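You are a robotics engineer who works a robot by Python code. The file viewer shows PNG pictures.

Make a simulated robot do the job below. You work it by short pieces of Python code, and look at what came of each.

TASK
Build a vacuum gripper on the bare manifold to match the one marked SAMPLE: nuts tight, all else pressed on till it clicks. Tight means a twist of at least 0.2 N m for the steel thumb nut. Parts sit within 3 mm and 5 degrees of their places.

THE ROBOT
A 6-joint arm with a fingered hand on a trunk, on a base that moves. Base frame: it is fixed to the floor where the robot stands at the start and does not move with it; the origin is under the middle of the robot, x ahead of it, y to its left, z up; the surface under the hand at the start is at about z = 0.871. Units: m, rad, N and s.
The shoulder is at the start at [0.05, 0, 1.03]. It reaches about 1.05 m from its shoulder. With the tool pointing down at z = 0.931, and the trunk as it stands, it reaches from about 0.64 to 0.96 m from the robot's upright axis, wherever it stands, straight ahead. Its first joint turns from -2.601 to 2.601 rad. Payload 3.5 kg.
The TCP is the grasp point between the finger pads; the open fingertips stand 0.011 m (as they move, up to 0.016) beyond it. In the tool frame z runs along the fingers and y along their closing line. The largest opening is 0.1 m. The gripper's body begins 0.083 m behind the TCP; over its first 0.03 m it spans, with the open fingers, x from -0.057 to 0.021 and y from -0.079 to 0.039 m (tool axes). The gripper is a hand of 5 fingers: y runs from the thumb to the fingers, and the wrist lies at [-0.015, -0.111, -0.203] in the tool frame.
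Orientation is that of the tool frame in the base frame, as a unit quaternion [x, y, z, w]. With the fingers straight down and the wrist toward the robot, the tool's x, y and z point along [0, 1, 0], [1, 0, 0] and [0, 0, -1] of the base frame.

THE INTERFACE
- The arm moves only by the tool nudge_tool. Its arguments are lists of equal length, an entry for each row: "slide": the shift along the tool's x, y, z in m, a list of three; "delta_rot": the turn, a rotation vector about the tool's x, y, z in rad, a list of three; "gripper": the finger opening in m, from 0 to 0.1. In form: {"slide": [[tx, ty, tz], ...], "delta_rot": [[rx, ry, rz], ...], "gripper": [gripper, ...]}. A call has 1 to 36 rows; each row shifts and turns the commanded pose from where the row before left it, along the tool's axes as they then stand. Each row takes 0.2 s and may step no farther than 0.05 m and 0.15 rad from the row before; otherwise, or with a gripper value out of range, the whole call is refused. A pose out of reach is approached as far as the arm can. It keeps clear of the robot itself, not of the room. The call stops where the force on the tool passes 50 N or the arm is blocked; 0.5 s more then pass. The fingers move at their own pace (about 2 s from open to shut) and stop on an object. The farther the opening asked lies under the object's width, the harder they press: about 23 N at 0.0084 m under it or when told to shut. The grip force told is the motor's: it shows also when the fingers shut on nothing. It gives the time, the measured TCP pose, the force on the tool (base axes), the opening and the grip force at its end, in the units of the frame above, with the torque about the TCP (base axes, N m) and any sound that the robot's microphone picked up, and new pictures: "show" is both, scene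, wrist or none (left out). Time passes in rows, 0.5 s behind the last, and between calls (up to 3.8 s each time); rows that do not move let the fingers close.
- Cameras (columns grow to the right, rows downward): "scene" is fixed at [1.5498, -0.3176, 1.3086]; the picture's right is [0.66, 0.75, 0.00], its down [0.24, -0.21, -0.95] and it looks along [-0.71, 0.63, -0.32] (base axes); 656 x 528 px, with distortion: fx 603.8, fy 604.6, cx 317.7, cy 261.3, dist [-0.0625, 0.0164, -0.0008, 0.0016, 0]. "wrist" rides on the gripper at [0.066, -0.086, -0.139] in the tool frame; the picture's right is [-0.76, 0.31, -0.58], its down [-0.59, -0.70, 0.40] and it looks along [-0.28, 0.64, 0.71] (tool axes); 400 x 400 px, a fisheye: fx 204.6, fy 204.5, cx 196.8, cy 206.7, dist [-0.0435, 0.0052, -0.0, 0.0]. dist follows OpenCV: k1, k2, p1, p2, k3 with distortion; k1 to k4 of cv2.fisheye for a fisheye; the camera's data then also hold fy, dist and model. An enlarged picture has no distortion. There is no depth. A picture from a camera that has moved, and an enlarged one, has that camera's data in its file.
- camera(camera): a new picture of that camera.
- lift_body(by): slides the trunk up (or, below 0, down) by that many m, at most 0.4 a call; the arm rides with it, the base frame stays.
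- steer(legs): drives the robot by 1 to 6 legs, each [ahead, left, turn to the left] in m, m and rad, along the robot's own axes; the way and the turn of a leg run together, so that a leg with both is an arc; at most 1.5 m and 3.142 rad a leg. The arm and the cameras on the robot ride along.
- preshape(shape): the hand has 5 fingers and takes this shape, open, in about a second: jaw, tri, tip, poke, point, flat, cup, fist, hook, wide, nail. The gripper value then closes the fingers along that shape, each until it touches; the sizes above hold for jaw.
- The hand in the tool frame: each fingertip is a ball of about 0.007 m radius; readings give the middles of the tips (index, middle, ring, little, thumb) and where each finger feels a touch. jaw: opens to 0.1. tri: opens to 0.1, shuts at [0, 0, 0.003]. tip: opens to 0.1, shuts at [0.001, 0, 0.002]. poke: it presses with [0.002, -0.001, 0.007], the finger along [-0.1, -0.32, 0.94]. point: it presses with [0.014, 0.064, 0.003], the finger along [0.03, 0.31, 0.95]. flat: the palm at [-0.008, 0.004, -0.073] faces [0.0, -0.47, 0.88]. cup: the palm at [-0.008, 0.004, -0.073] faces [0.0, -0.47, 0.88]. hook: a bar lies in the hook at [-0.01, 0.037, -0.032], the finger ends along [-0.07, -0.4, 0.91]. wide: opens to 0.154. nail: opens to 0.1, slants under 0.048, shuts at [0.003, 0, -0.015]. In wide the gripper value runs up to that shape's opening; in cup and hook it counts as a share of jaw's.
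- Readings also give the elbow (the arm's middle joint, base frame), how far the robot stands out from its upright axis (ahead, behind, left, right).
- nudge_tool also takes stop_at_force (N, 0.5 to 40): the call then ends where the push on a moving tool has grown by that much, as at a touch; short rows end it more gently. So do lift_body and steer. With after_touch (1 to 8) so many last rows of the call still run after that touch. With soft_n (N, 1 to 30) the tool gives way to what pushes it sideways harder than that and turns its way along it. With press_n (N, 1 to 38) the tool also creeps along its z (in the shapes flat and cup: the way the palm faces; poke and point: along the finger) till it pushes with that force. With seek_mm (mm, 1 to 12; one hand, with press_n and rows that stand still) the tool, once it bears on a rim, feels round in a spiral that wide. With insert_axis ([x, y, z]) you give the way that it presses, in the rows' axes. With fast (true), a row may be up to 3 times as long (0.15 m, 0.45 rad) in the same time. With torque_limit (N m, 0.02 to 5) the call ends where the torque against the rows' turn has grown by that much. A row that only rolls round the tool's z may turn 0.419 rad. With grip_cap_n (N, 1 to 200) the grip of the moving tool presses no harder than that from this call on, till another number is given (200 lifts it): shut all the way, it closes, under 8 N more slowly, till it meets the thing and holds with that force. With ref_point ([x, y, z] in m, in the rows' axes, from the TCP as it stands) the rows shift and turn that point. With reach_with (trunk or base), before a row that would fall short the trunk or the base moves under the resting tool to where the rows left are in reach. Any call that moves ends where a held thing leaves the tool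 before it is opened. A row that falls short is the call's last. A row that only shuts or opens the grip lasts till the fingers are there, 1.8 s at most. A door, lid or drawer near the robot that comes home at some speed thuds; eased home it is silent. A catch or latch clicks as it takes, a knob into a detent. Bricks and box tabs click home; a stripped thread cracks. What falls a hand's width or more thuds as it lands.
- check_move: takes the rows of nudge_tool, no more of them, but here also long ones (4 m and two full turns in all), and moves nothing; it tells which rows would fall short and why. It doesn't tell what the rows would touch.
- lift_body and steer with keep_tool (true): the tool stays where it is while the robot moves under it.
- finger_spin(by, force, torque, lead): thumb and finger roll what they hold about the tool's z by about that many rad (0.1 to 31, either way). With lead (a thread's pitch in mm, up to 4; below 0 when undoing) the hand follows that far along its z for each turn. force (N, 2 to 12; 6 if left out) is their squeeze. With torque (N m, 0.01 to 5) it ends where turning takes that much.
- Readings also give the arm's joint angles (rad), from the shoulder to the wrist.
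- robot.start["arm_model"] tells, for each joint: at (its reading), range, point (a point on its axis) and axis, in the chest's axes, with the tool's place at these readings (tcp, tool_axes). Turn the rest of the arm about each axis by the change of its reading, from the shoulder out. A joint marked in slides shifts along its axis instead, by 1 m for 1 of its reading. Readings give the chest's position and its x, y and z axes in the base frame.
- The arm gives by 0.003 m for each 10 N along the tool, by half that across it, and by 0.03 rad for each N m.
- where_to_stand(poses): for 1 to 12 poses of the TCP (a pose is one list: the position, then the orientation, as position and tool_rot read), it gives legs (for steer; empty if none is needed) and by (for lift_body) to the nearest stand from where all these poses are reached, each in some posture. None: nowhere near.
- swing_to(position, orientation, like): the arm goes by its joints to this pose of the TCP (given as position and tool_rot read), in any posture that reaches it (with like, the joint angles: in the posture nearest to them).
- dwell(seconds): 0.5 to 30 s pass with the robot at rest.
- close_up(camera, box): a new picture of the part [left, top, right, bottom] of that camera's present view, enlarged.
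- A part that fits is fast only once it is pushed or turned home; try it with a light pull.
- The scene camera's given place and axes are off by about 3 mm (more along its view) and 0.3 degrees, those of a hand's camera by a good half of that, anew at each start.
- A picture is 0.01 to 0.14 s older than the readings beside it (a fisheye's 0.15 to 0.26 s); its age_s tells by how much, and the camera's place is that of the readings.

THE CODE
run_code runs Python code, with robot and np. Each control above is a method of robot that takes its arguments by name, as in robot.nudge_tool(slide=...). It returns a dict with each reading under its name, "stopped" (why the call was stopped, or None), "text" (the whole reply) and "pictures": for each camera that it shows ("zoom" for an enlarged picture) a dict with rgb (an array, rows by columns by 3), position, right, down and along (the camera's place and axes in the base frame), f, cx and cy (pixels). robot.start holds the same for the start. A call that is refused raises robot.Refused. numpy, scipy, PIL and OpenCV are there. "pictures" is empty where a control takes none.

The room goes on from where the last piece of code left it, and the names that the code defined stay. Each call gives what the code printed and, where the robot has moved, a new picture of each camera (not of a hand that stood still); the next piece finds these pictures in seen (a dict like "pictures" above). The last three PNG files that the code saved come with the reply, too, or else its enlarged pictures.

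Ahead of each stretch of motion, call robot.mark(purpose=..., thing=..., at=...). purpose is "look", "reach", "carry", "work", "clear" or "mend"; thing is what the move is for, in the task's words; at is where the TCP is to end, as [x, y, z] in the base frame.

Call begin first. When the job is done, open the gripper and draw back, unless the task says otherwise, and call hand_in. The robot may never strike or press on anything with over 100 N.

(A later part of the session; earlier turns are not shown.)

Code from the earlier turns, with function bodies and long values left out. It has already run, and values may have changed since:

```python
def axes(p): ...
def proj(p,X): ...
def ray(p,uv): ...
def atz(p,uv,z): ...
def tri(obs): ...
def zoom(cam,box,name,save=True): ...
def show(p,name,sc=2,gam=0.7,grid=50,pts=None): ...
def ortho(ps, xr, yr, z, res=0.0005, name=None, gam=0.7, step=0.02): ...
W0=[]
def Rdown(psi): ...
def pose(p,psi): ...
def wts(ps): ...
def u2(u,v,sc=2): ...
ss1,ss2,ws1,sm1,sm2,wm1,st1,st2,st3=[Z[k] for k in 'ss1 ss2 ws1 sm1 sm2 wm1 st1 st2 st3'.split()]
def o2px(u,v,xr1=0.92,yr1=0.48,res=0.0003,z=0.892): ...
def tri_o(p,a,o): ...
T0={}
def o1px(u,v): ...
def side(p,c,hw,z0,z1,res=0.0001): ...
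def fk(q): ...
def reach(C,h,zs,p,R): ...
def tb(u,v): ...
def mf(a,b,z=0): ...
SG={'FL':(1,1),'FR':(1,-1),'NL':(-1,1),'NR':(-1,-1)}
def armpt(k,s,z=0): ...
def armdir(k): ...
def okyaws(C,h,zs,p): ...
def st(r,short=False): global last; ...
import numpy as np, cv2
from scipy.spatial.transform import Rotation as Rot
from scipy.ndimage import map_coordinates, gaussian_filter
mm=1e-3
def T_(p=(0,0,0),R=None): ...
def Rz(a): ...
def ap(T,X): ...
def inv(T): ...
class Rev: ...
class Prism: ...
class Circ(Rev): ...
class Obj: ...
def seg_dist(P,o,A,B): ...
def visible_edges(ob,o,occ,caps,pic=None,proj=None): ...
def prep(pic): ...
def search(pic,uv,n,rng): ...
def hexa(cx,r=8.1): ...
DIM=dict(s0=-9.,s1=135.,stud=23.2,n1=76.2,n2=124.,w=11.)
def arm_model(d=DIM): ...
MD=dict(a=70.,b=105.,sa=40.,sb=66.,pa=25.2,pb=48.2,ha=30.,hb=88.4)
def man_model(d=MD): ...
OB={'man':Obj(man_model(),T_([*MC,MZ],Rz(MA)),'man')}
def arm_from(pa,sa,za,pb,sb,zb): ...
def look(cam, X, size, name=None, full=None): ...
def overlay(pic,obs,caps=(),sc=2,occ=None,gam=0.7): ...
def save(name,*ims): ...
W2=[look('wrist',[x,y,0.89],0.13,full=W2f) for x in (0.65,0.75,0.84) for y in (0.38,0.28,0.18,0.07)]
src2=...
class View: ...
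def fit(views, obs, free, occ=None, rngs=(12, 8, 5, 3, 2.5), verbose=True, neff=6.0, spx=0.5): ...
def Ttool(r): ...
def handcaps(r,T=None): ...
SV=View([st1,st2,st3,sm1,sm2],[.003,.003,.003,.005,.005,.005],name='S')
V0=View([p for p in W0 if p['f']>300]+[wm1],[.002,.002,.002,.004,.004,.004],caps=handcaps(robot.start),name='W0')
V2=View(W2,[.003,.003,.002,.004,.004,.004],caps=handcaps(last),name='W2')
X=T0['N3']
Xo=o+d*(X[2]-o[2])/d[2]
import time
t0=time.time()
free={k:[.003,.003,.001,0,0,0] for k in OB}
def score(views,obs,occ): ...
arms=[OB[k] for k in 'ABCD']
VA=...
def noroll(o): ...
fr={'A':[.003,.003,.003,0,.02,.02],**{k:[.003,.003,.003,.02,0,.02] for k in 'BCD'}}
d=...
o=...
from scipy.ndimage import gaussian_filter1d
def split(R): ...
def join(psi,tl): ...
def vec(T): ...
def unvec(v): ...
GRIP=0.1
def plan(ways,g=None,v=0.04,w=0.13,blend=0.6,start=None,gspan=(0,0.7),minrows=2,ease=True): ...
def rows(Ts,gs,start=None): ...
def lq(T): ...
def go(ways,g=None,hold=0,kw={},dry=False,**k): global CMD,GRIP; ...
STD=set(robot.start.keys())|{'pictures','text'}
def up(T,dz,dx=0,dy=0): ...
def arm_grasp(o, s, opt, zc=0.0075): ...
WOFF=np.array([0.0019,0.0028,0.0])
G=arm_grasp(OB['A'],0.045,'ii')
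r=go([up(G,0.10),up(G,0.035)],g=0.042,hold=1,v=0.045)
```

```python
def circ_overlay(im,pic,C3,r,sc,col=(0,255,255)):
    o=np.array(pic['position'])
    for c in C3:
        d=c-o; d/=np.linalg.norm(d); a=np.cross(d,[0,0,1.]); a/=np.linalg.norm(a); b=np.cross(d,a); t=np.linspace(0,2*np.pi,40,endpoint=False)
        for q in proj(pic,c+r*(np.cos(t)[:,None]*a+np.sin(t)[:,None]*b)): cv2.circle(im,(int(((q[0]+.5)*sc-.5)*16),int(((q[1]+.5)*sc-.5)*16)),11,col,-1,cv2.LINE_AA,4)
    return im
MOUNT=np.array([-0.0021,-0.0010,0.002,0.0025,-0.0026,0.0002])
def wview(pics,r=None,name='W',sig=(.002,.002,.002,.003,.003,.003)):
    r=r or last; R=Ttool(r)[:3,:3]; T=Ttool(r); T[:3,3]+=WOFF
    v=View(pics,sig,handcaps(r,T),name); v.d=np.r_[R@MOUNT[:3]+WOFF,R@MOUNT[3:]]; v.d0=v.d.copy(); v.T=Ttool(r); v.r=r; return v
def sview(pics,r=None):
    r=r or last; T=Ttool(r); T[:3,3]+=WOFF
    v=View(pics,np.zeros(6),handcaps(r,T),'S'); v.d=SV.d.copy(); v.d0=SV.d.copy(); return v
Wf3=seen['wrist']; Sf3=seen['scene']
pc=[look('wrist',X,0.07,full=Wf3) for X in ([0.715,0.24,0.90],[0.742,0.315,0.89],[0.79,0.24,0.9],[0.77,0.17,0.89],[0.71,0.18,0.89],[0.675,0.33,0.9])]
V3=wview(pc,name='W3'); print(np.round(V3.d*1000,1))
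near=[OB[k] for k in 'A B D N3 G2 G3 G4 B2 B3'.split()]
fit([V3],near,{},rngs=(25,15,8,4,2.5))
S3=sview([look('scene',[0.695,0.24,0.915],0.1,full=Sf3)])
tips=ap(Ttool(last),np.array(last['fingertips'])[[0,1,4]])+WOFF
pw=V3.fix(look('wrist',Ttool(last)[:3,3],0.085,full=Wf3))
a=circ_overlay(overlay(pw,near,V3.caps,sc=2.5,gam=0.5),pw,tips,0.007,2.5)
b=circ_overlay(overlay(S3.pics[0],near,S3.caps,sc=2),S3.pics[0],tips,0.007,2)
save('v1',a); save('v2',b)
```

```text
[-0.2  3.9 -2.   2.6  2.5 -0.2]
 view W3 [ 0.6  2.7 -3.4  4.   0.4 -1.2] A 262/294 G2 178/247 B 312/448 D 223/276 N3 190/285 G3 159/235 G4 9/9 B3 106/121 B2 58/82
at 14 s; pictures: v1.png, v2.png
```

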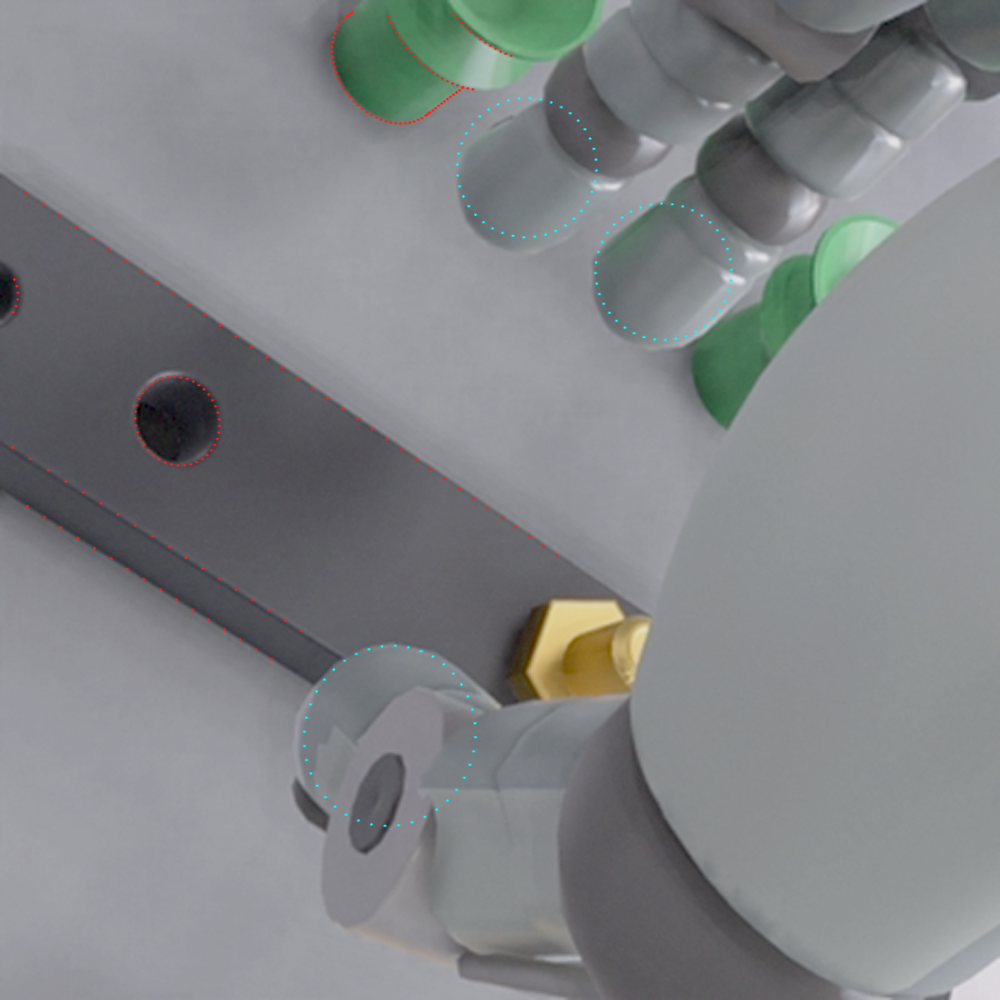

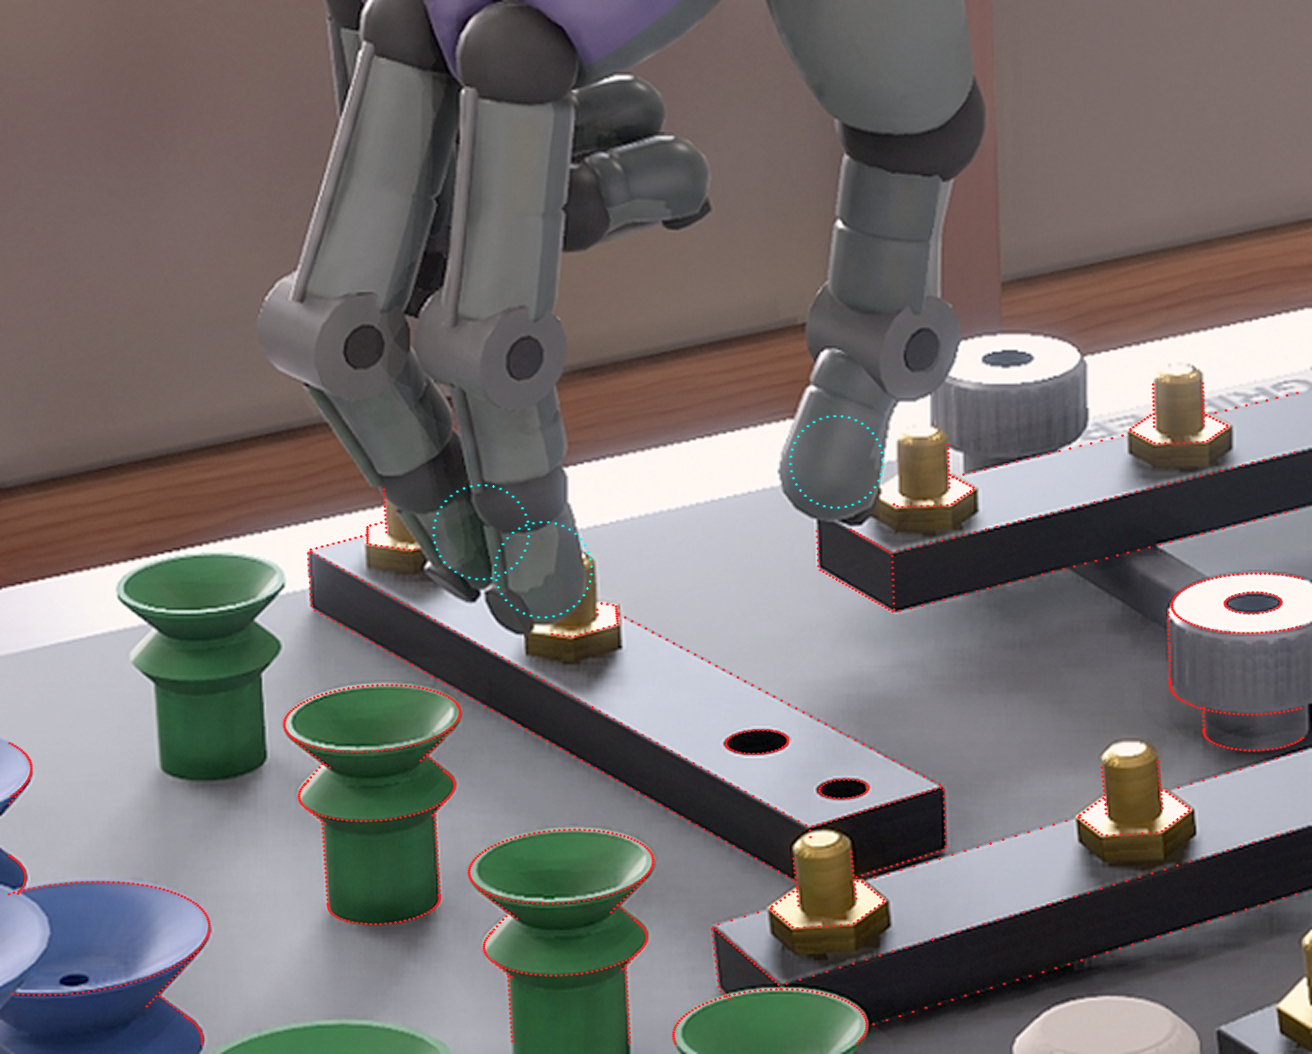

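```python
WOFF=np.array([0.0024,0.0020,-0.0013]); MOUNT[:3]=[-0.0020,-0.0008,0.002]
G=arm_grasp(OB['A'],0.045,'ii',zc=0.0078); G[:3,3]-=WOFF; print(G[:3,3])
robot.mark(purpose='reach',thing='arm',at=[float(x) for x in G[:3,3]])
r=go([G],g=0.036,v=0.012)
print(r['fingertips'])
if abs(r['ft_force'][2])<4:
    r=go([Ttool(last)],g=0.0,minrows=1); print(r['fingertips'])
```

```text
[0.6912 0.2406 0.8886]
t 15.6 p [0.6913, 0.2415, 0.892] psi -92.06 z [ 0. -0. -1.] F [-0.6, 0.8, 3.9] M [0.1, -0.03, 0.02] op 0.0373 gf 0.1 stopped None
   err mm [0.1 0.9 3.4] mrad [ 0.1  1.2 -1.5] {'touch': [None, None, None, None, [0.0039, -0.0278, 0.0125]], "joints allow a turn about the tool's z of": [1.396, -0.873]}
[[0.0091, 0.0258, 0.0043], [-0.0091, 0.0249, 0.0031], [-0.024, -0.0171, -0.0413], [-0.0328, -0.016, -0.0488], [-0.0004, -0.0243, 0.0028]]
t 17.2 p [0.6916, 0.2418, 0.8918] psi -92.06 z [ 0.004  -0.0021 -1.    ] F [0.7, 1.4, 3.4] M [0.01, -0.03, 0.02] op 0.0197 gf 23.1 stopped None
   err mm [ 0.3  0.3 -0.2] mrad [-2.1 -4.  -0. ] {'mean force': [-0.13, 1.01, 3.37], 'touch': [[0.0093, 0.0106, 0.0043], [-0.0097, 0.0107, 0.003], None, None, [0.0004, -0.0135, 0.003]], "joints allow a turn about the tool's z of": [1.396, -0.873]}
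[[0.0083, 0.0149, 0.004], [-0.0091, 0.0153, 0.0031], [-0.0229, -0.0186, -0.0436], [-0.0324, -0.0169, -0.0522], [0.0003, -0.0178, 0.0019]]
at 17 s; pictures: scene, wrist
```

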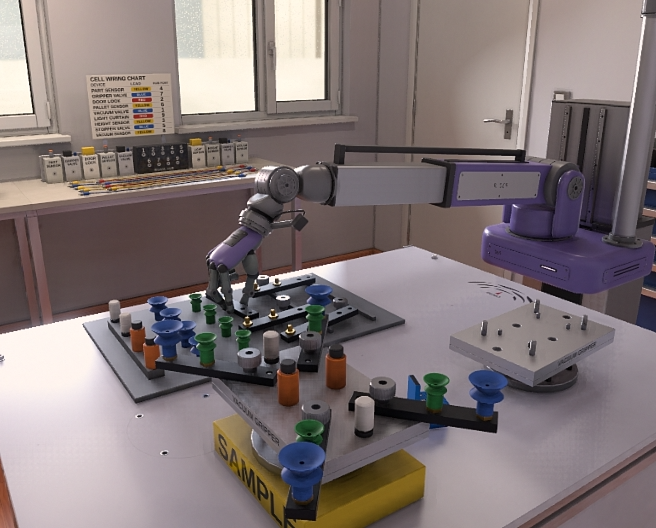

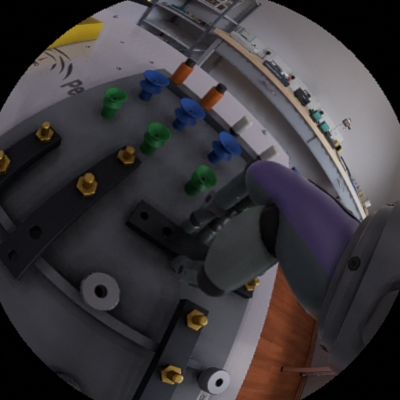

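```python
def both(X,sw=0.085,ss=0.1,obs=None,scw=1.6,scs=1.2,name='v1',tipsr=0):
    pw=look('wrist',X,sw); ps=look('scene',X,ss); vw=wview([pw]); vs=sview([ps])
    a=overlay(vw.pics[0],obs or [],vw.caps,sc=scw,gam=0.5); b=overlay(vs.pics[0],obs or [],vs.caps,sc=scs,gam=0.6)
    if tipsr:
        tips=ap(Ttool(last),np.array(last['fingertips'])[[0,1,4]])+WOFF
        circ_overlay(a,vw.pics[0],tips,tipsr,scw); circ_overlay(b,vs.pics[0],tips,tipsr,scs)
    save(name,a,b); return vw,vs
vw,vs=both(Ttool(last)[:3,3]+[0.008,0,0],obs=[OB['A']],tipsr=0.007)
p=vs.pics[0]; c=proj(p,Ttool(last)[:3,3]).astype(int); im=p['rgb'][c[1]-110:c[1]+70,c[0]-130:c[0]+130]; show(im,'v2',sc=4,grid=0,gam=0.6)
```

```text
at 17 s; pictures: v1.png, v2.png
```

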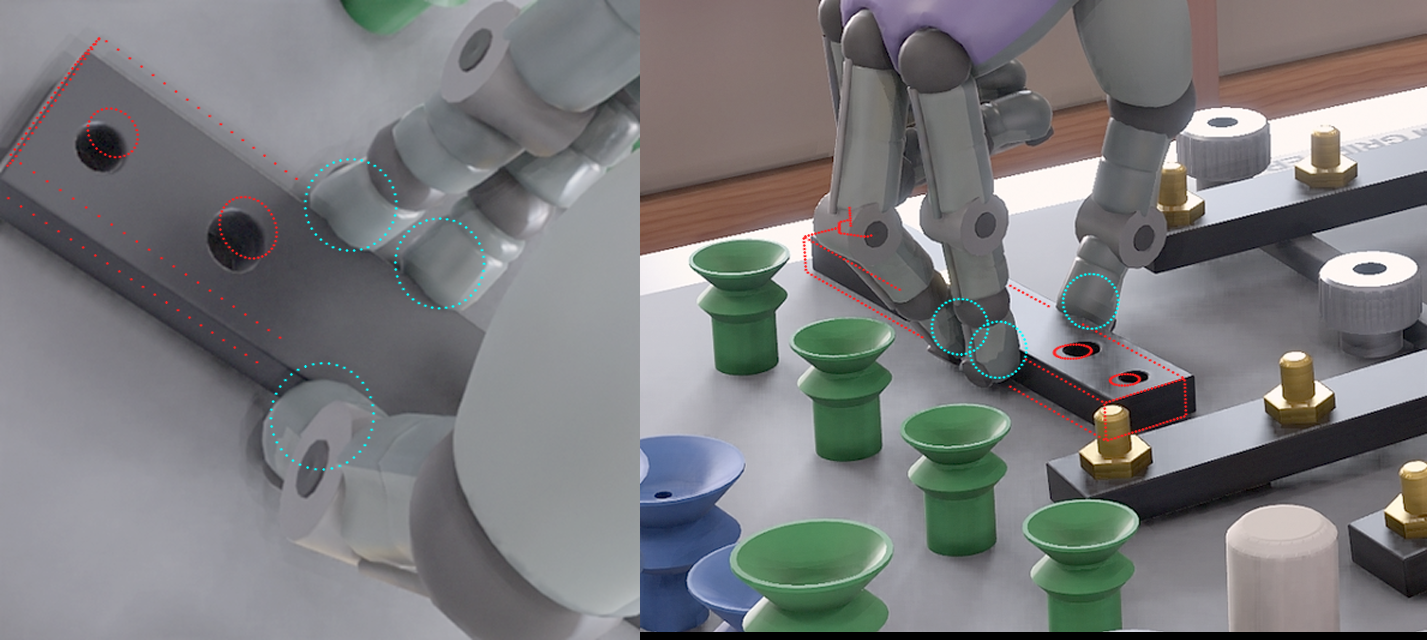

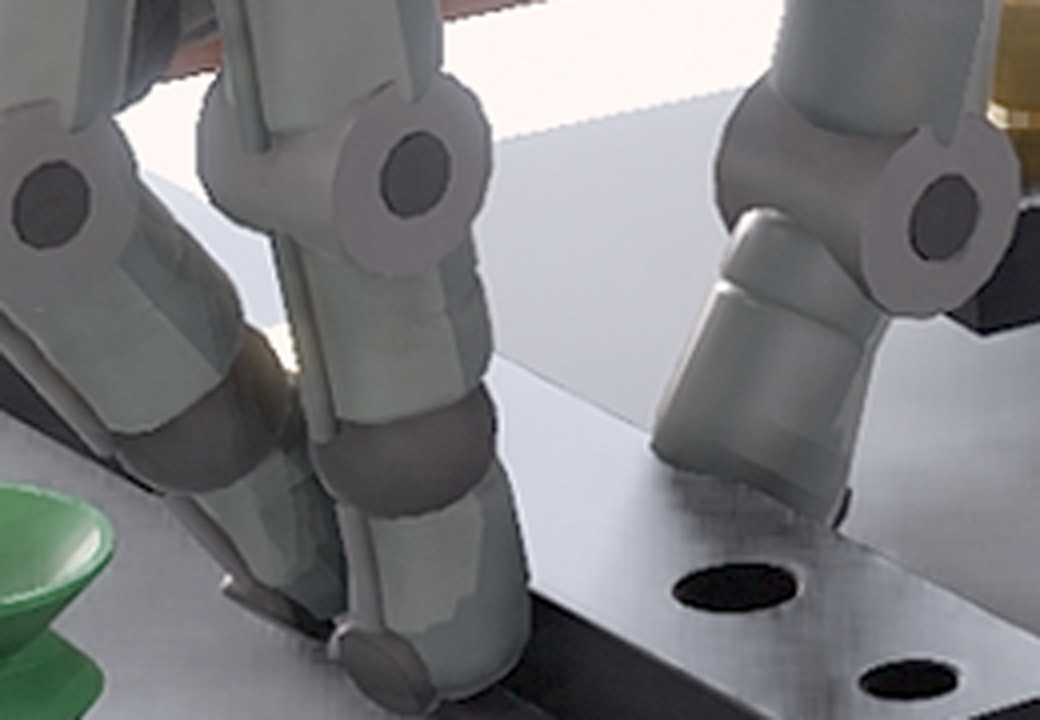

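```python
WOFF[2]=-0.002
robot.mark(purpose='carry',thing='arm',at=[float(x) for x in armpt('NR',0.045,0.012)])
Tg=Ttool(last)
r=go([up(Tg,0.045)],v=0.015)
OB['A'].T[:3,3]+=Ttool(last)[:3,3]-Tg[:3,3]+[0,0.002,0]
vw,vs=both(Ttool(last)[:3,3]+[0.008,0,0],obs=[OB['A']],ss=0.17)
```

```text
t 18.9 p [0.6908, 0.2403, 0.9346] psi -92.06 z [ 0.004  -0.0021 -1.    ] F [0.6, 0.5, -0.7] M [0.02, -0.02, -0.02] op 0.0166 gf 22.6 stopped None
   err mm [-0.8 -1.5 -2.2] mrad [ 0. -0. -0.] {'touch': [[0.0081, 0.011, 0.0039], [-0.009, 0.0104, 0.0043], None, None, [0.0001, -0.0126, 0.0032]], "joints allow a turn about the tool's z of": [1.396, -0.873]}
at 19 s; pictures: scene, wrist, v1.png
```

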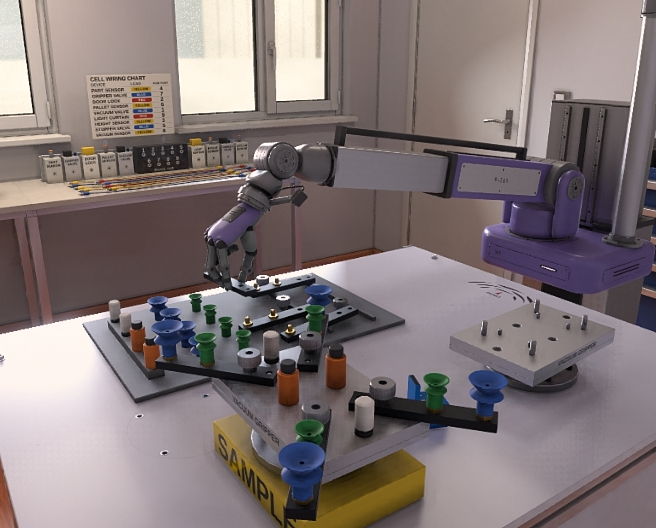

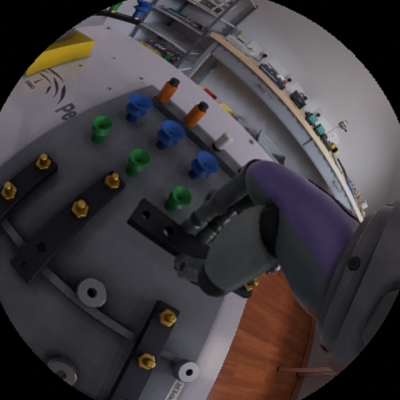

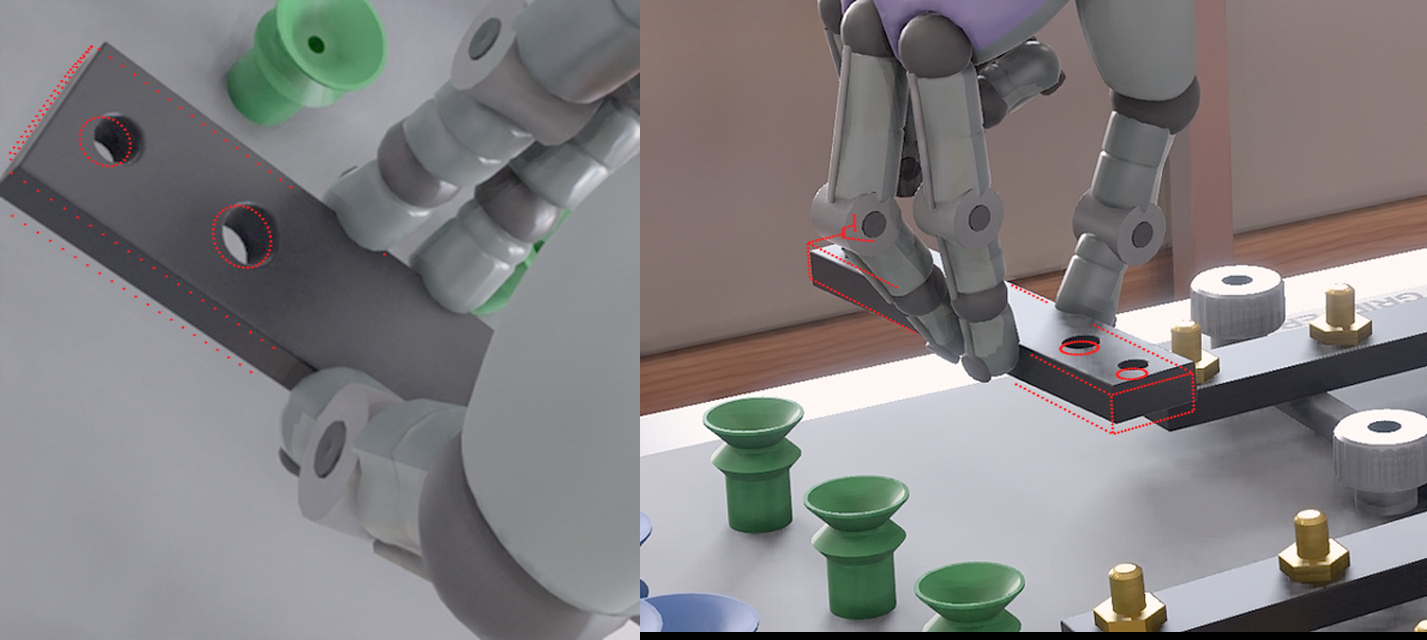

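```python
print(last['fingertips'])
Wf=seen['wrist']
pc=[look('wrist',X,0.07,full=Wf) for X in ([0.715,0.24,0.93],[0.742,0.315,0.89],[0.79,0.24,0.9],[0.77,0.17,0.89],[0.675,0.33,0.9])]
V4=wview(pc,name='W4'); print(np.round(V4.d*1000,1))
near=[OB[k] for k in 'B D N3 G2 G3 G4 B2 B3'.split()]
fit([V4],near,{},rngs=(20,12,8,4,2.5))
V4.d0=V4.d.copy(); V4.sig[:]=0
OB['A'].T=OB['A'].T@T_([0.045,0,0])@T_(R=Rot.from_rotvec([0,0.035,0]).as_matrix())@T_([-0.045,0,0.0005])
fit([V4,vs],[OB['A']],{'A':[.003,.003,.003,.05,.05,.05]},rngs=(14,10,6,4,2.5,2.5))
save('v1',overlay(V4.fix(vw.raw[0]),[OB['A']],V4.caps,sc=1.6,gam=.5),overlay(vs.pics[0],[OB['A']],vs.caps,sc=1.2))
Tt=Ttool(last); Tt[:3,3]+=WOFF; H=inv(Tt)@OB['A'].T; print(H)
```

```text
[[0.0084, 0.0149, 0.0035], [-0.0091, 0.0153, 0.0031], [-0.022, -0.0189, -0.0546], [-0.0319, -0.0171, -0.0627], [0.0003, -0.0178, 0.0019]]
[ 0.4  2.9 -4.   2.6  2.5 -0.2]
 view W4 [ 1.6  3.7 -2.8  6.2  3.9 -1.6] G2 182/204 B 293/459 D 228/287 N3 185/284 G3 168/231 G4 45/45 B3 102/143
 view W4 [ 1.6  3.7 -2.8  6.2  3.9 -1.6] A 205/224
 view S [ 2.9 -1.4 -3.9  0.7  4.9 -0.5] A 270/308
  A [0.7379 0.2423 0.9215] axis [-0.033 -0.007  0.999] yaw 178.05 sd [0.  0.  0.  3.3 0.7 0.9]
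[[-0.9996  0.0022 -0.0284  0.0447]
 [ 0.0019  0.9999  0.0102 -0.0016]
 [ 0.0284  0.0102 -0.9995  0.0112]
 [ 0.      0.      0.      1.    ]]
at 19 s; pictures: v1.png
```

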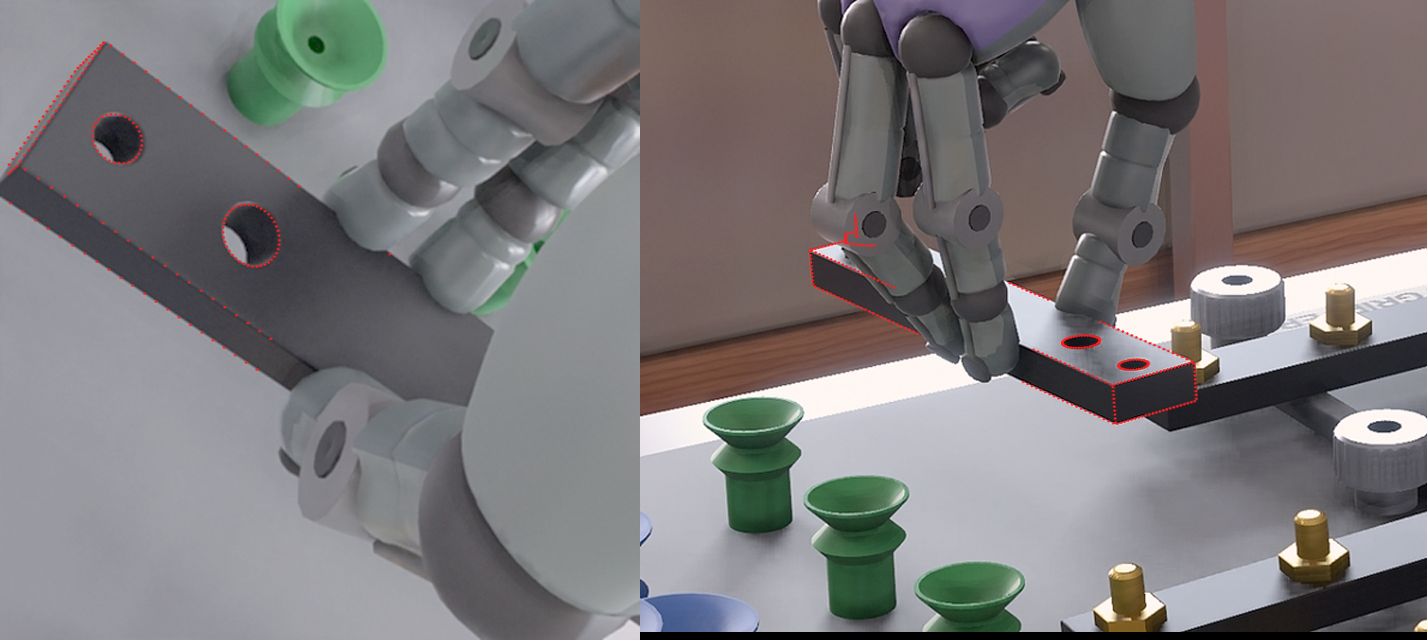

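```python
def mfT(a,b,z=0): return ap(OB['man'].T,[a,b,z])
def armT(k,dz=0):
    a,b=SG[k]; pin=np.array([a*MD['pa'],b*MD['pb'],0])*mm; sd=np.array([a*MD['sa'],b*MD['sb'],0])*mm; d=sd-pin; d/=np.linalg.norm(d)
    return OB['man'].T@T_(sd-d*DIM['stud']*mm+[0,0,dz],Rz(np.arctan2(d[1],d[0])))
def Tmap(r=None): T=Ttool(r or last); T[:3,3]+=WOFF; return T
def toolfor(Tobj,H): T=Tobj@inv(H); T[:3,3]-=WOFF; return T
Tp=toolfor(armT('NR',0.028),H); print(Tp[:3,3])
T0_=Ttool(last); v0=vec(T0_); v1=vec(Tp)
def mid(a,b,t,z): v=a+(b-a)*t; v[2]=z; return unvec(v)
robot.mark(purpose='carry',thing='arm',at=[float(x) for x in toolfor(armT('NR'),H)[:3,3]])
r=go([mid(v0,v1,0.25,0.985),mid(v0,v1,0.9,0.995),Tp],hold=1,v=0.035)
OB['A'].T=Tmap()@H
vw,vs=both(ap(OB['A'].T,[0.015,0,-0.008]),sw=0.1,obs=[OB['A'],OB['man']],ss=0.17)
```

```text
[1.1021 0.3706 0.9725]
t 22.5 p [1.1031, 0.3716, 0.9717] psi -43.58 z [-0.015  -0.026  -0.9996] F [0.2, -0.5, -1.8] M [0.0, -0.04, 0.02] op 0.0164 gf 23.1 stopped None
   err mm [ 1.   1.  -0.8] mrad [1.6 2.8 3.9] {'touch': [[0.0083, 0.0105, 0.0035], [-0.009, 0.0109, 0.0031], None, None, [-0.0003, -0.0129, 0.003]], "joints allow a turn about the tool's z of": [2.269, -0.524]}
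at 22 s; pictures: scene, wrist, v1.png
```

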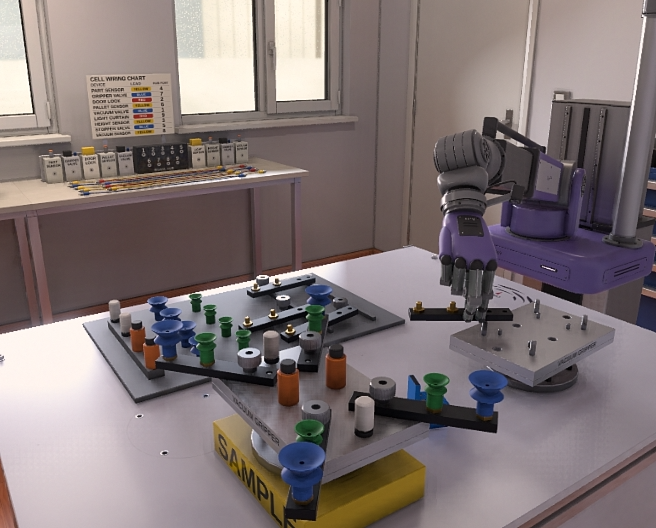

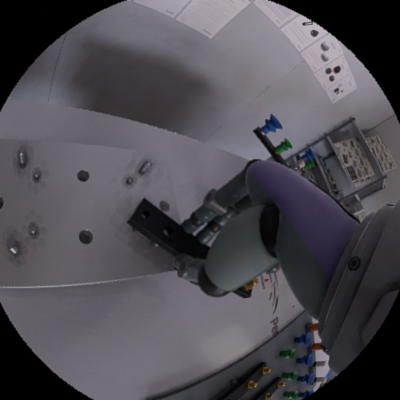

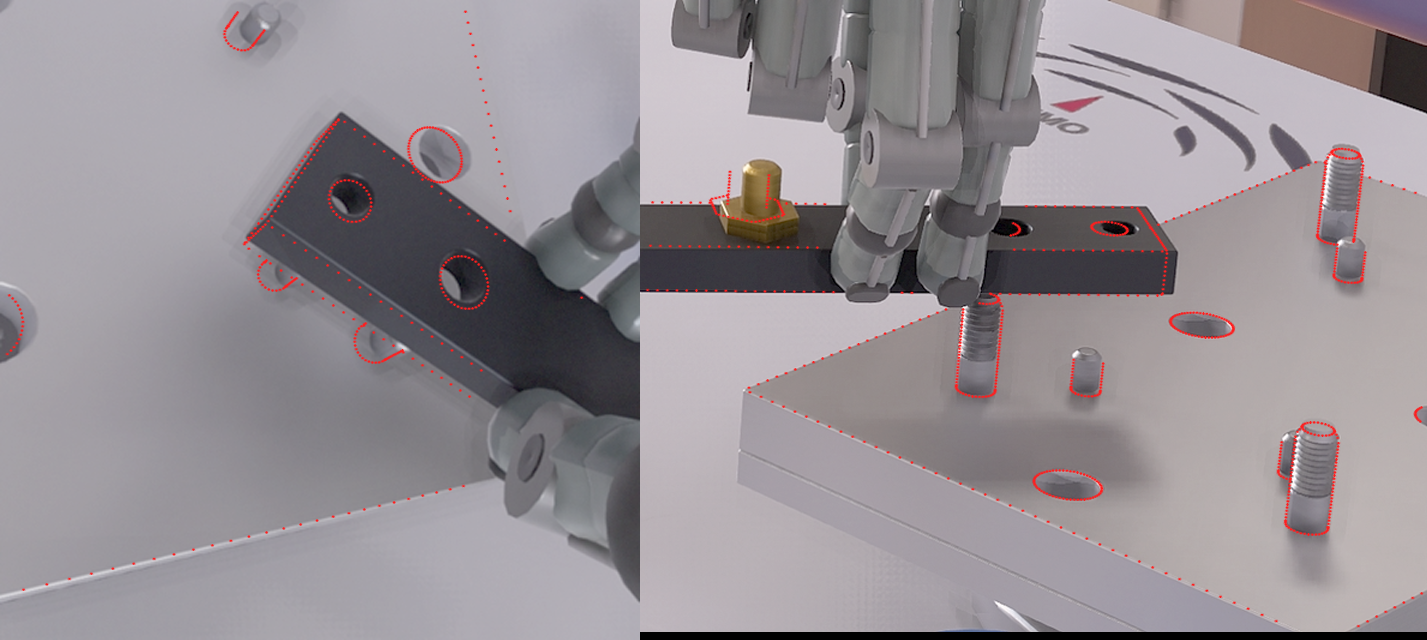

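```python
Wf=seen['wrist']; Sf=seen['scene']
pc=[look('wrist',X,0.075,full=Wf) for X in (ap(OB['A'].T,[0.012,0,-0.004]),mfT(0.035,-0.06,0.005),mfT(0,0),mfT(-0.035,0.055,0.005),mfT(0.035,0.055,0.005),mfT(-0.055,-0.03,0))]
V5=wview(pc,name='W5',sig=(.003,.003,.003,.004,.004,.004)); print(np.round(V5.d*1000,1))
S5=sview([look('scene',ap(OB['A'].T,[0.07,0,0]),0.17,full=Sf),look('scene',mfT(0.02,0.02,0),0.17,full=Sf)])
SM=View([sm1,sm2],np.zeros(6),name='SM'); SM.d=SV.d.copy(); SM.d0=SV.d.copy()
ob=[OB['A'],OB['man']]
fit([V5,S5],ob,{'A':[.003,.003,.003,.03,.03,.03]},rngs=(16,12,8,4,2.5,2.5))
def scan(views,obs,dims,mk,spec):
    for key,(a,b) in spec.items():
        vals=dims[key]+np.arange(-a,a+1e-6,b); sc=[]
        for x in vals:
            d=dict(dims); d[key]=x
            for o in obs: o.prims=mk(d)
            sc.append(score(views,obs,obs))
        dims[key]=round(float(vals[int(np.argmax(sc))]),2); print(key,dims[key],np.round(sc))
    for o in obs: o.prims=mk(dims)
scan([V5,SM],[OB['man']],MD,man_model,{k:(0.8,0.2) for k in MD})
scan([V5,S5],[OB['A']],DIM,arm_model,{k:(1.2,0.3) for k in DIM})
fit([V5,S5,SM],ob,{'man':[.001,.001,.001,0,0,.003],'A':[.003,.003,.003,.03,.03,.03]},rngs=(4,3,2.5),occ=[OB['man']])
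save('v1',overlay(V5.pics[0],ob,V5.caps,sc=1.6,gam=.5),overlay(S5.pics[0],ob,S5.caps,sc=1.2))
save('v2',overlay(V5.pics[1],ob,V5.caps,sc=1.6,gam=.5),overlay(V5.pics[3],ob,V5.caps,sc=1.6,gam=.5))
E=inv(armT('NR'))@OB['A'].T; print(np.round(ap(E,[[0,0,0],[0.0234,0,0]])*1000,2),np.rad2deg(Rot.from_matrix(E[:3,:3]).as_rotvec()))
```

```text
[ 0.4  1.1 -3.9 -0.2  3.6 -0.3]
 view W5 [ 2.2  3.6 -5.  -3.4 11.4 -1.9] A 274/297 man 710/1161
 view S [ 2.9 -1.4 -3.9  0.7  4.9 -0.5] A 440/493 man 702/990
  A [1.1363 0.409  0.9571] axis [ 0.005 -0.008  1.   ] yaw -133.00 sd [0.  0.  0.  1.6 1.8 1.2]
a 69.8 [343. 359. 376. 386. 380. 374. 368. 363. 359.]
b 105.6 [376. 378. 380. 383. 386. 389. 390. 390. 389.]
sa 40.2 [299. 312. 332. 362. 390. 400. 378. 347. 317.]
sb 66.2 [317. 340. 362. 382. 400. 408. 400. 376. 348.]
pa 25.4 [392. 394. 397. 401. 408. 412. 408. 402. 397.]
pb 48.4 [399. 401. 404. 407. 412. 414. 414. 410. 403.]
ha 30.0 [357. 373. 392. 407. 414. 410. 403. 389. 372.]
hb 88.4 [382. 393. 403. 411. 414. 410. 399. 385. 373.]
s0 -8.8 [183. 187. 185. 204. 233. 219. 193. 190. 190.]
s1 136.7 [216. 222. 235. 235. 233. 220. 214. 214. 214.]
stud 23.4 [228. 230. 233. 234. 235. 234. 232. 229. 227.]
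n1 75.5 [225. 229. 232. 236. 235. 228. 226. 224. 224.]
n2 123.7 [225. 228. 232. 238. 236. 230. 227. 226. 225.]
w 11.7 [137. 161. 189. 221. 238. 217. 182. 152. 128.]
 view W5 [ 1.5  3.4 -5.3 -2.5  7.6 -1. ] A 277/330 man 809/1273
 view S [ 2.9 -1.4 -3.9  0.7  4.9 -0.5] A 519/640 man 747/1017
 view SM [ 2.9 -1.4 -3.9  0.7  4.9 -0.5] A 6/430 man 1108/1414
  A [1.1362 0.409  0.957 ] axis [ 0.001 -0.007  1.   ] yaw -133.23 sd [0.1 0.1 0.1 1.4 1.4 1.2]
  man [1.1624 0.4518 0.93  ] axis [0. 0. 1.] yaw -3.94 sd [0.1 0.1 0.1 0.  0.  0.2]
[[-4.09 -0.79 27.07]
 [19.31 -0.61 26.97]] [-0.3345  0.2623  0.4486]
at 22 s; pictures: v1.png, v2.png
```

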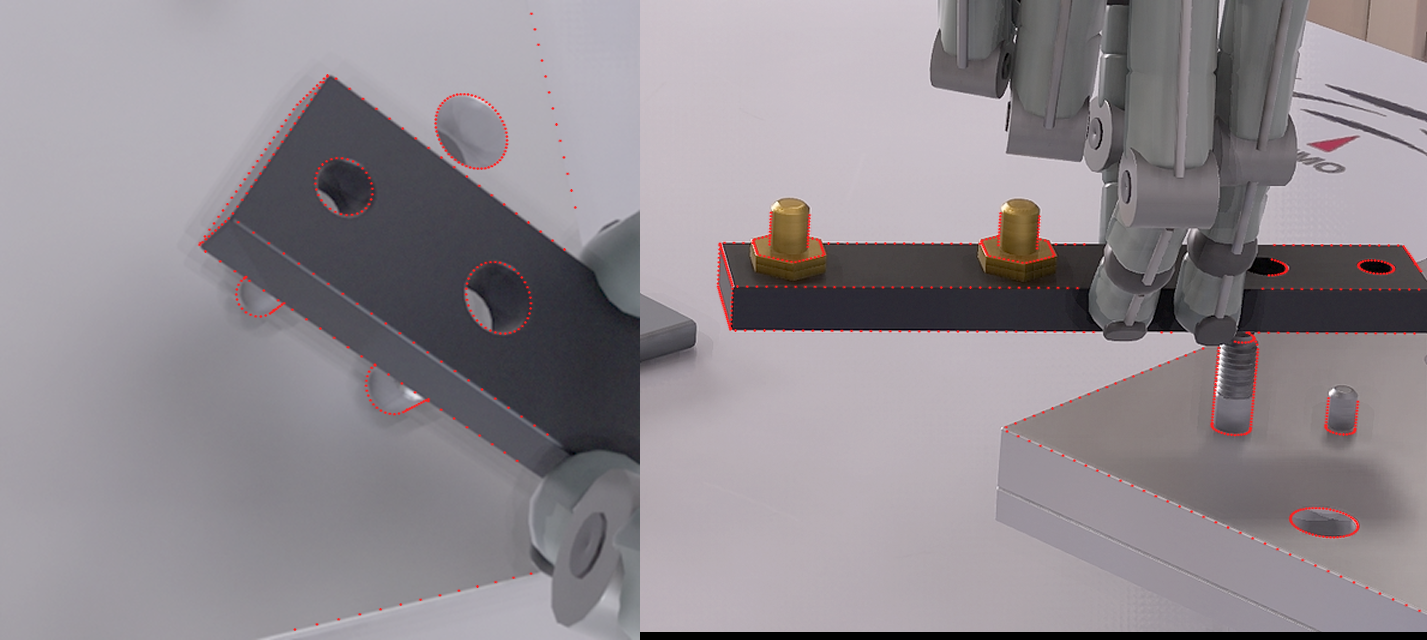

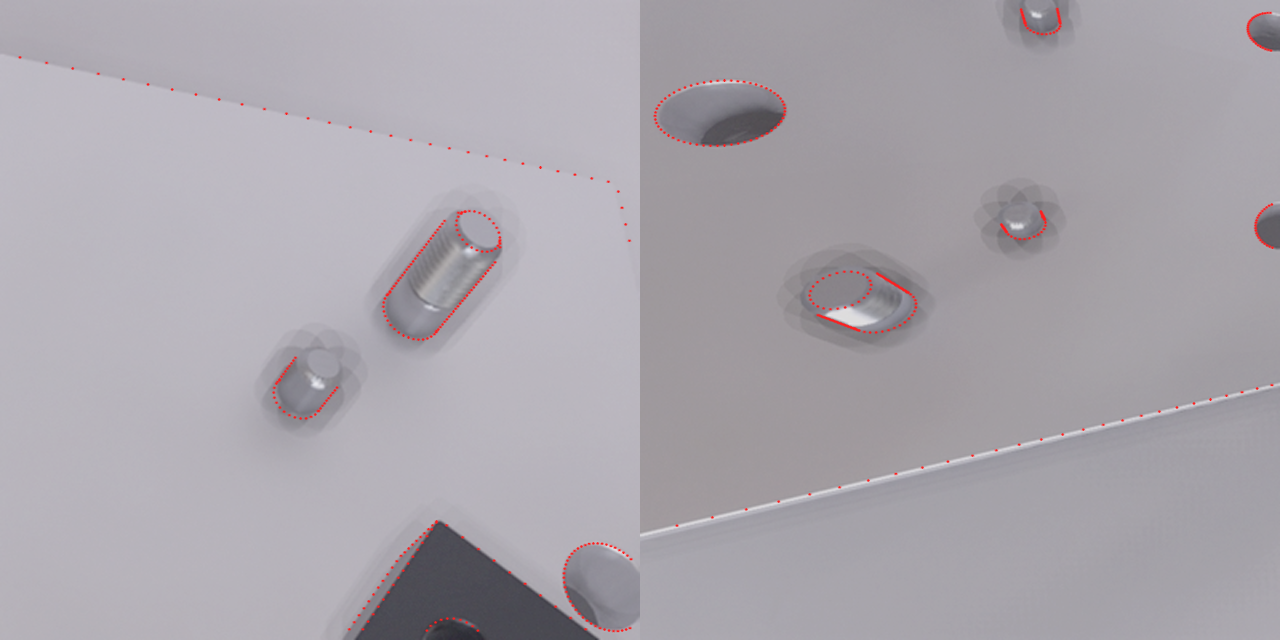

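```python
def inhand(o): return inv(Tmap())@o.T
HA=inhand(OB['A']); OFF_A=HA[:3,3]-H[:3,3]; print(HA)
robot.mark(purpose='carry',thing='arm',at=[float(x) for x in toolfor(armT('NR'),HA)[:3,3]])
r=go([toolfor(armT('NR',0.0245),HA),toolfor(armT('NR',0.022),HA),toolfor(armT('NR',-0.001),HA)],v=0.003,blend=0.4,kw=dict(stop_at_force=6))
OB['A'].T=Tmap()@HA
E=inv(armT('NR'))@OB['A'].T; print(np.round(ap(E,[[0,0,0],[0.0234,0,0]])*1000,2))
vw,vs=both(ap(OB['A'].T,[0.025,0,0.005]),sw=0.1,obs=[],ss=0.17)
```

```text
[[-0.9994  0.0065 -0.0337  0.0471]
 [ 0.006   0.9999  0.0129 -0.0023]
 [ 0.0338  0.0127 -0.9993  0.0113]
 [ 0.      0.      0.      1.    ]]
t 25.3 p [1.0996, 0.3679, 0.9448] psi -44.19 z [-0.0138 -0.0341 -0.9993] F [-0.6, 1.0, 1.0] M [0.08, 0.0, -0.02] op 0.0164 gf 22.8 stopped None
   err mm [-1.  -0.5  0.9] mrad [-0.9 -0.4 -2.9] {'touch': [[0.0078, 0.0105, 0.0041], [-0.0094, 0.0115, 0.0033], None, None, [0.0006, -0.0133, 0.003]], "joints allow a turn about the tool's z of": [2.443, -0.698]}
[[ 1.05 -0.18 -0.07]
 [24.45 -0.25 -0.06]]
at 25 s; pictures: scene, wrist, v1.png
```

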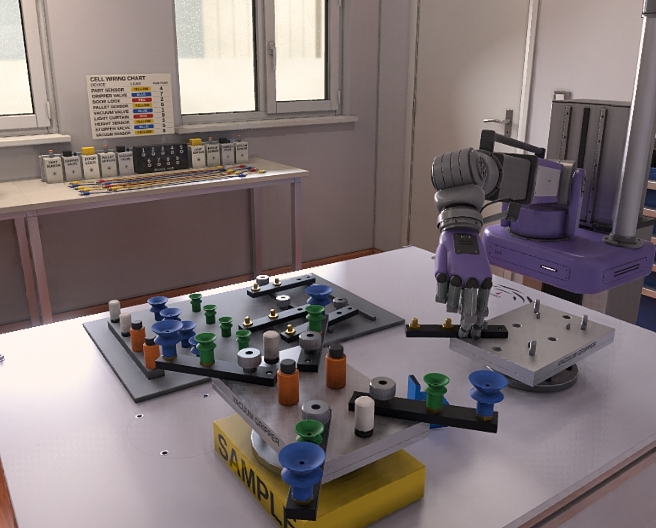

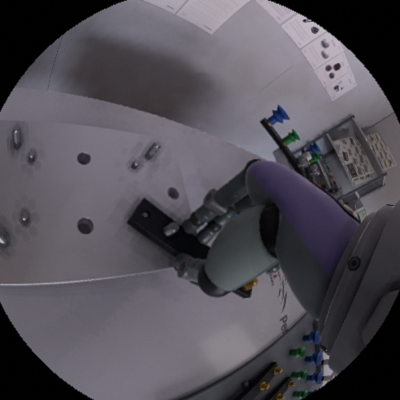

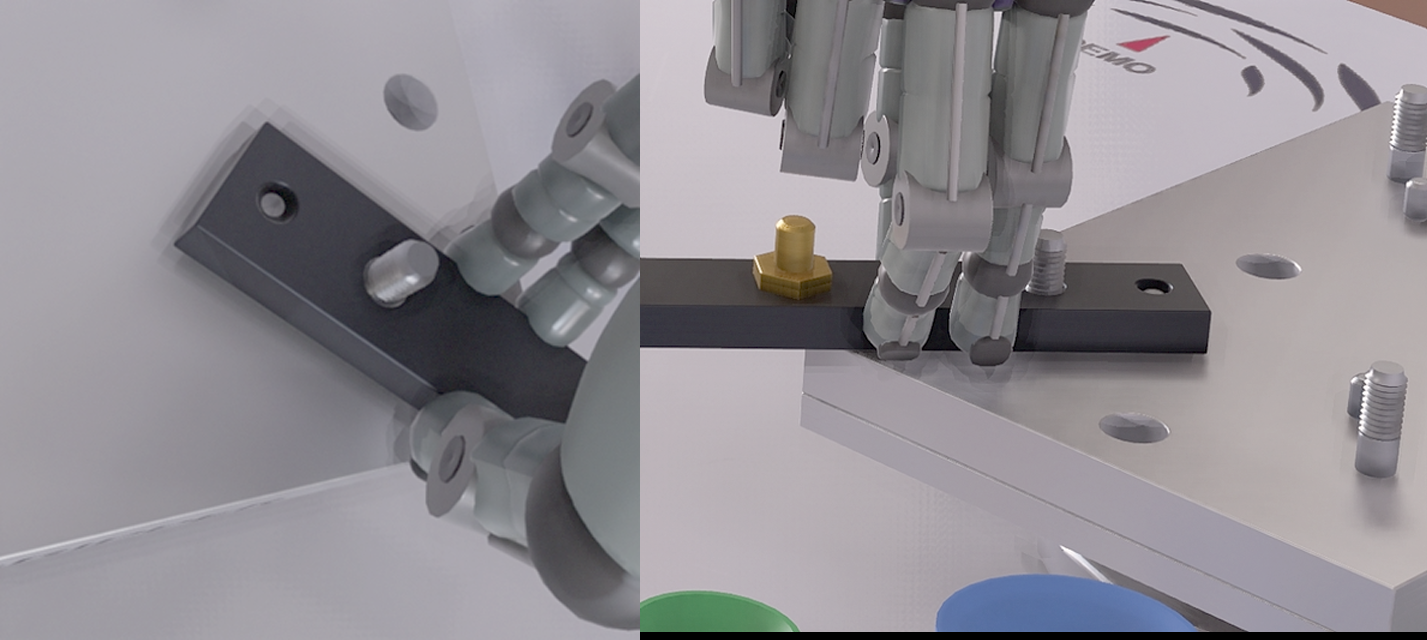

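```python
robot.mark(purpose='work',thing='arm',at=last['position'])
r=st(robot.nudge_tool(slide=[[0,0,0]]*6,delta_rot=[[0,0,0]]*6,gripper=[0.0]*6,press_n=10)); print(r['text'])
Sf=robot.camera(camera='scene')['pictures']['scene']; Wf=robot.camera(camera='wrist')['pictures']['wrist']
def man_views(X,extra=()):
    Wf=robot.camera(camera='wrist')['pictures']['wrist']; Sf=robot.camera(camera='scene')['pictures']['scene']
    pts=[X]+list(extra)
    for q in [mfT(0.035,-0.06,0.005),mfT(-0.035,-0.06,0.005),mfT(0,0),mfT(-0.035,0.06,0.005),mfT(0.035,0.06,0.005)]:
        c=proj(Wf,q)
        if np.hypot(c[0]-197,c[1]-207)<185 and np.linalg.norm(q[:2]-X[:2])>0.03: pts.append(q)
    vw=wview([look('wrist',q,0.075,full=Wf) for q in pts],sig=(.003,.003,.003,.005,.005,.005))
    return vw,Sf
vw,Sf=man_views(ap(OB['A'].T,[0.012,0,0.005])); vs=sview([look('scene',ap(OB['A'].T,[0.06,0,0]),0.17,full=Sf)])
OB['A'].T=armT('NR')
fit([vw,vs],ob,{'A':[.002,.002,.002,.02,.02,.02]},rngs=(16,10,6,3,2.5))
E=inv(armT('NR'))@OB['A'].T; print(np.round(ap(E,[[0,0,0],[0.0234,0,0],[0.124,0,0]])*1000,2),np.rad2deg(Rot.from_matrix(E[:3,:3]).as_rotvec()))
```

```text
t 27.0 p [1.1003, 0.3694, 0.9455] psi -44.20 z [-0.0172 -0.0312 -0.9994] F [-0.8, 0.6, 10.7] M [0.12, 0.09, 0.07] op 0.0165 gf 23.4 stopped None
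{'mean force': [-0.32, -0.68, 7.54], 'shape': 'tri', 'fingertips': [[0.0084, 0.0149, 0.0035], [-0.0107, 0.0148, 0.0027], [-0.022, -0.0189, -0.0546], [-0.0319, -0.0171, -0.0627], [-0.0011, -0.0181, 0.0023]], 'touch': [[0.0074, 0.011, 0.0035], [-0.0117, 0.0107, 0.0035], None, None, [0.0, -0.0145, 0.0049]], 'joint angles': [-0.424, 1.749, 0.0, 0.187, 0.302, -1.161, -0.555], "joints allow a turn about the tool's z of": [2.443, -0.698], 'trunk travel left (down, up)': [-0.525, 0.185], 'robot x, y, heading': [0.8298, 1.12, -1.703], 'chest position': [0.8305, 1.1194, 1.0295]}
clock: 27.0
position: [1.1003, 0.3694, 0.9455]
tool_rot: [0.921, 0.389, -0.014, 0.011]
ft_force: [-0.8, 0.6, 10.7]
mean force: [-0.32, -0.68, 7.54]
moment: [0.12, 0.09, 0.07]
opening: 0.0165
grasp_force: 23.4
shape: tri
fingertips: [[0.0084, 0.0149, 0.0035], [-0.0107, 0.0148, 0.0027], [-0.022, -0.0189, -0.0546], [-0.0319, -0.0171, -0.0627], [-0.0011, -0.0181, 0.0023]]
touch: [[0.0074, 0.011, 0.0035], [-0.0117, 0.0107, 0.0035], -, -, [0.0, -0.0145, 0.0049]]
joint angles: [-0.424, 1.749, 0.0, 0.187, 0.302, -1.161, -0.555]
elbow: [0.9834, 0.5369, 1.1301]
joints allow a turn about the tool's z of: [2.443, -0.698]
trunk travel left (down, up): [-0.525, 0.185]
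robot x, y, heading: [0.8298, 1.12, -1.703]
stands out: [0.771, 0.333, 0.41, 0.31]
chest position: [0.8305, 1.1194, 1.0295]
chest axes: [[-0.131, -0.9914, -0.0002], [0.9914, -0.131, -0.001], [0.001, -0.0003, 1.0]]
 view W [ 0.1  0.2 -5.9  3.7 -7.9  5.7] A 83/191 man 200/494
 view S [ 2.9 -1.4 -3.9  0.7  4.9 -0.5] A 383/420 man 127/158
  A [1.1342 0.4048 0.9302] axis [ 0.007 -0.     1.   ] yaw -133.37 sd [0.1 0.1 0.  2.  2.2 2. ]
[[  0.37   0.65   0.28]
 [ 23.77   0.78   0.39]
 [124.37   1.34   0.85]] [-0.3127 -0.2637  0.3151]
at 27 s; pictures: scene, wrist, 126_zoom.png, 127_zoom.png, 128_zoom.png
```

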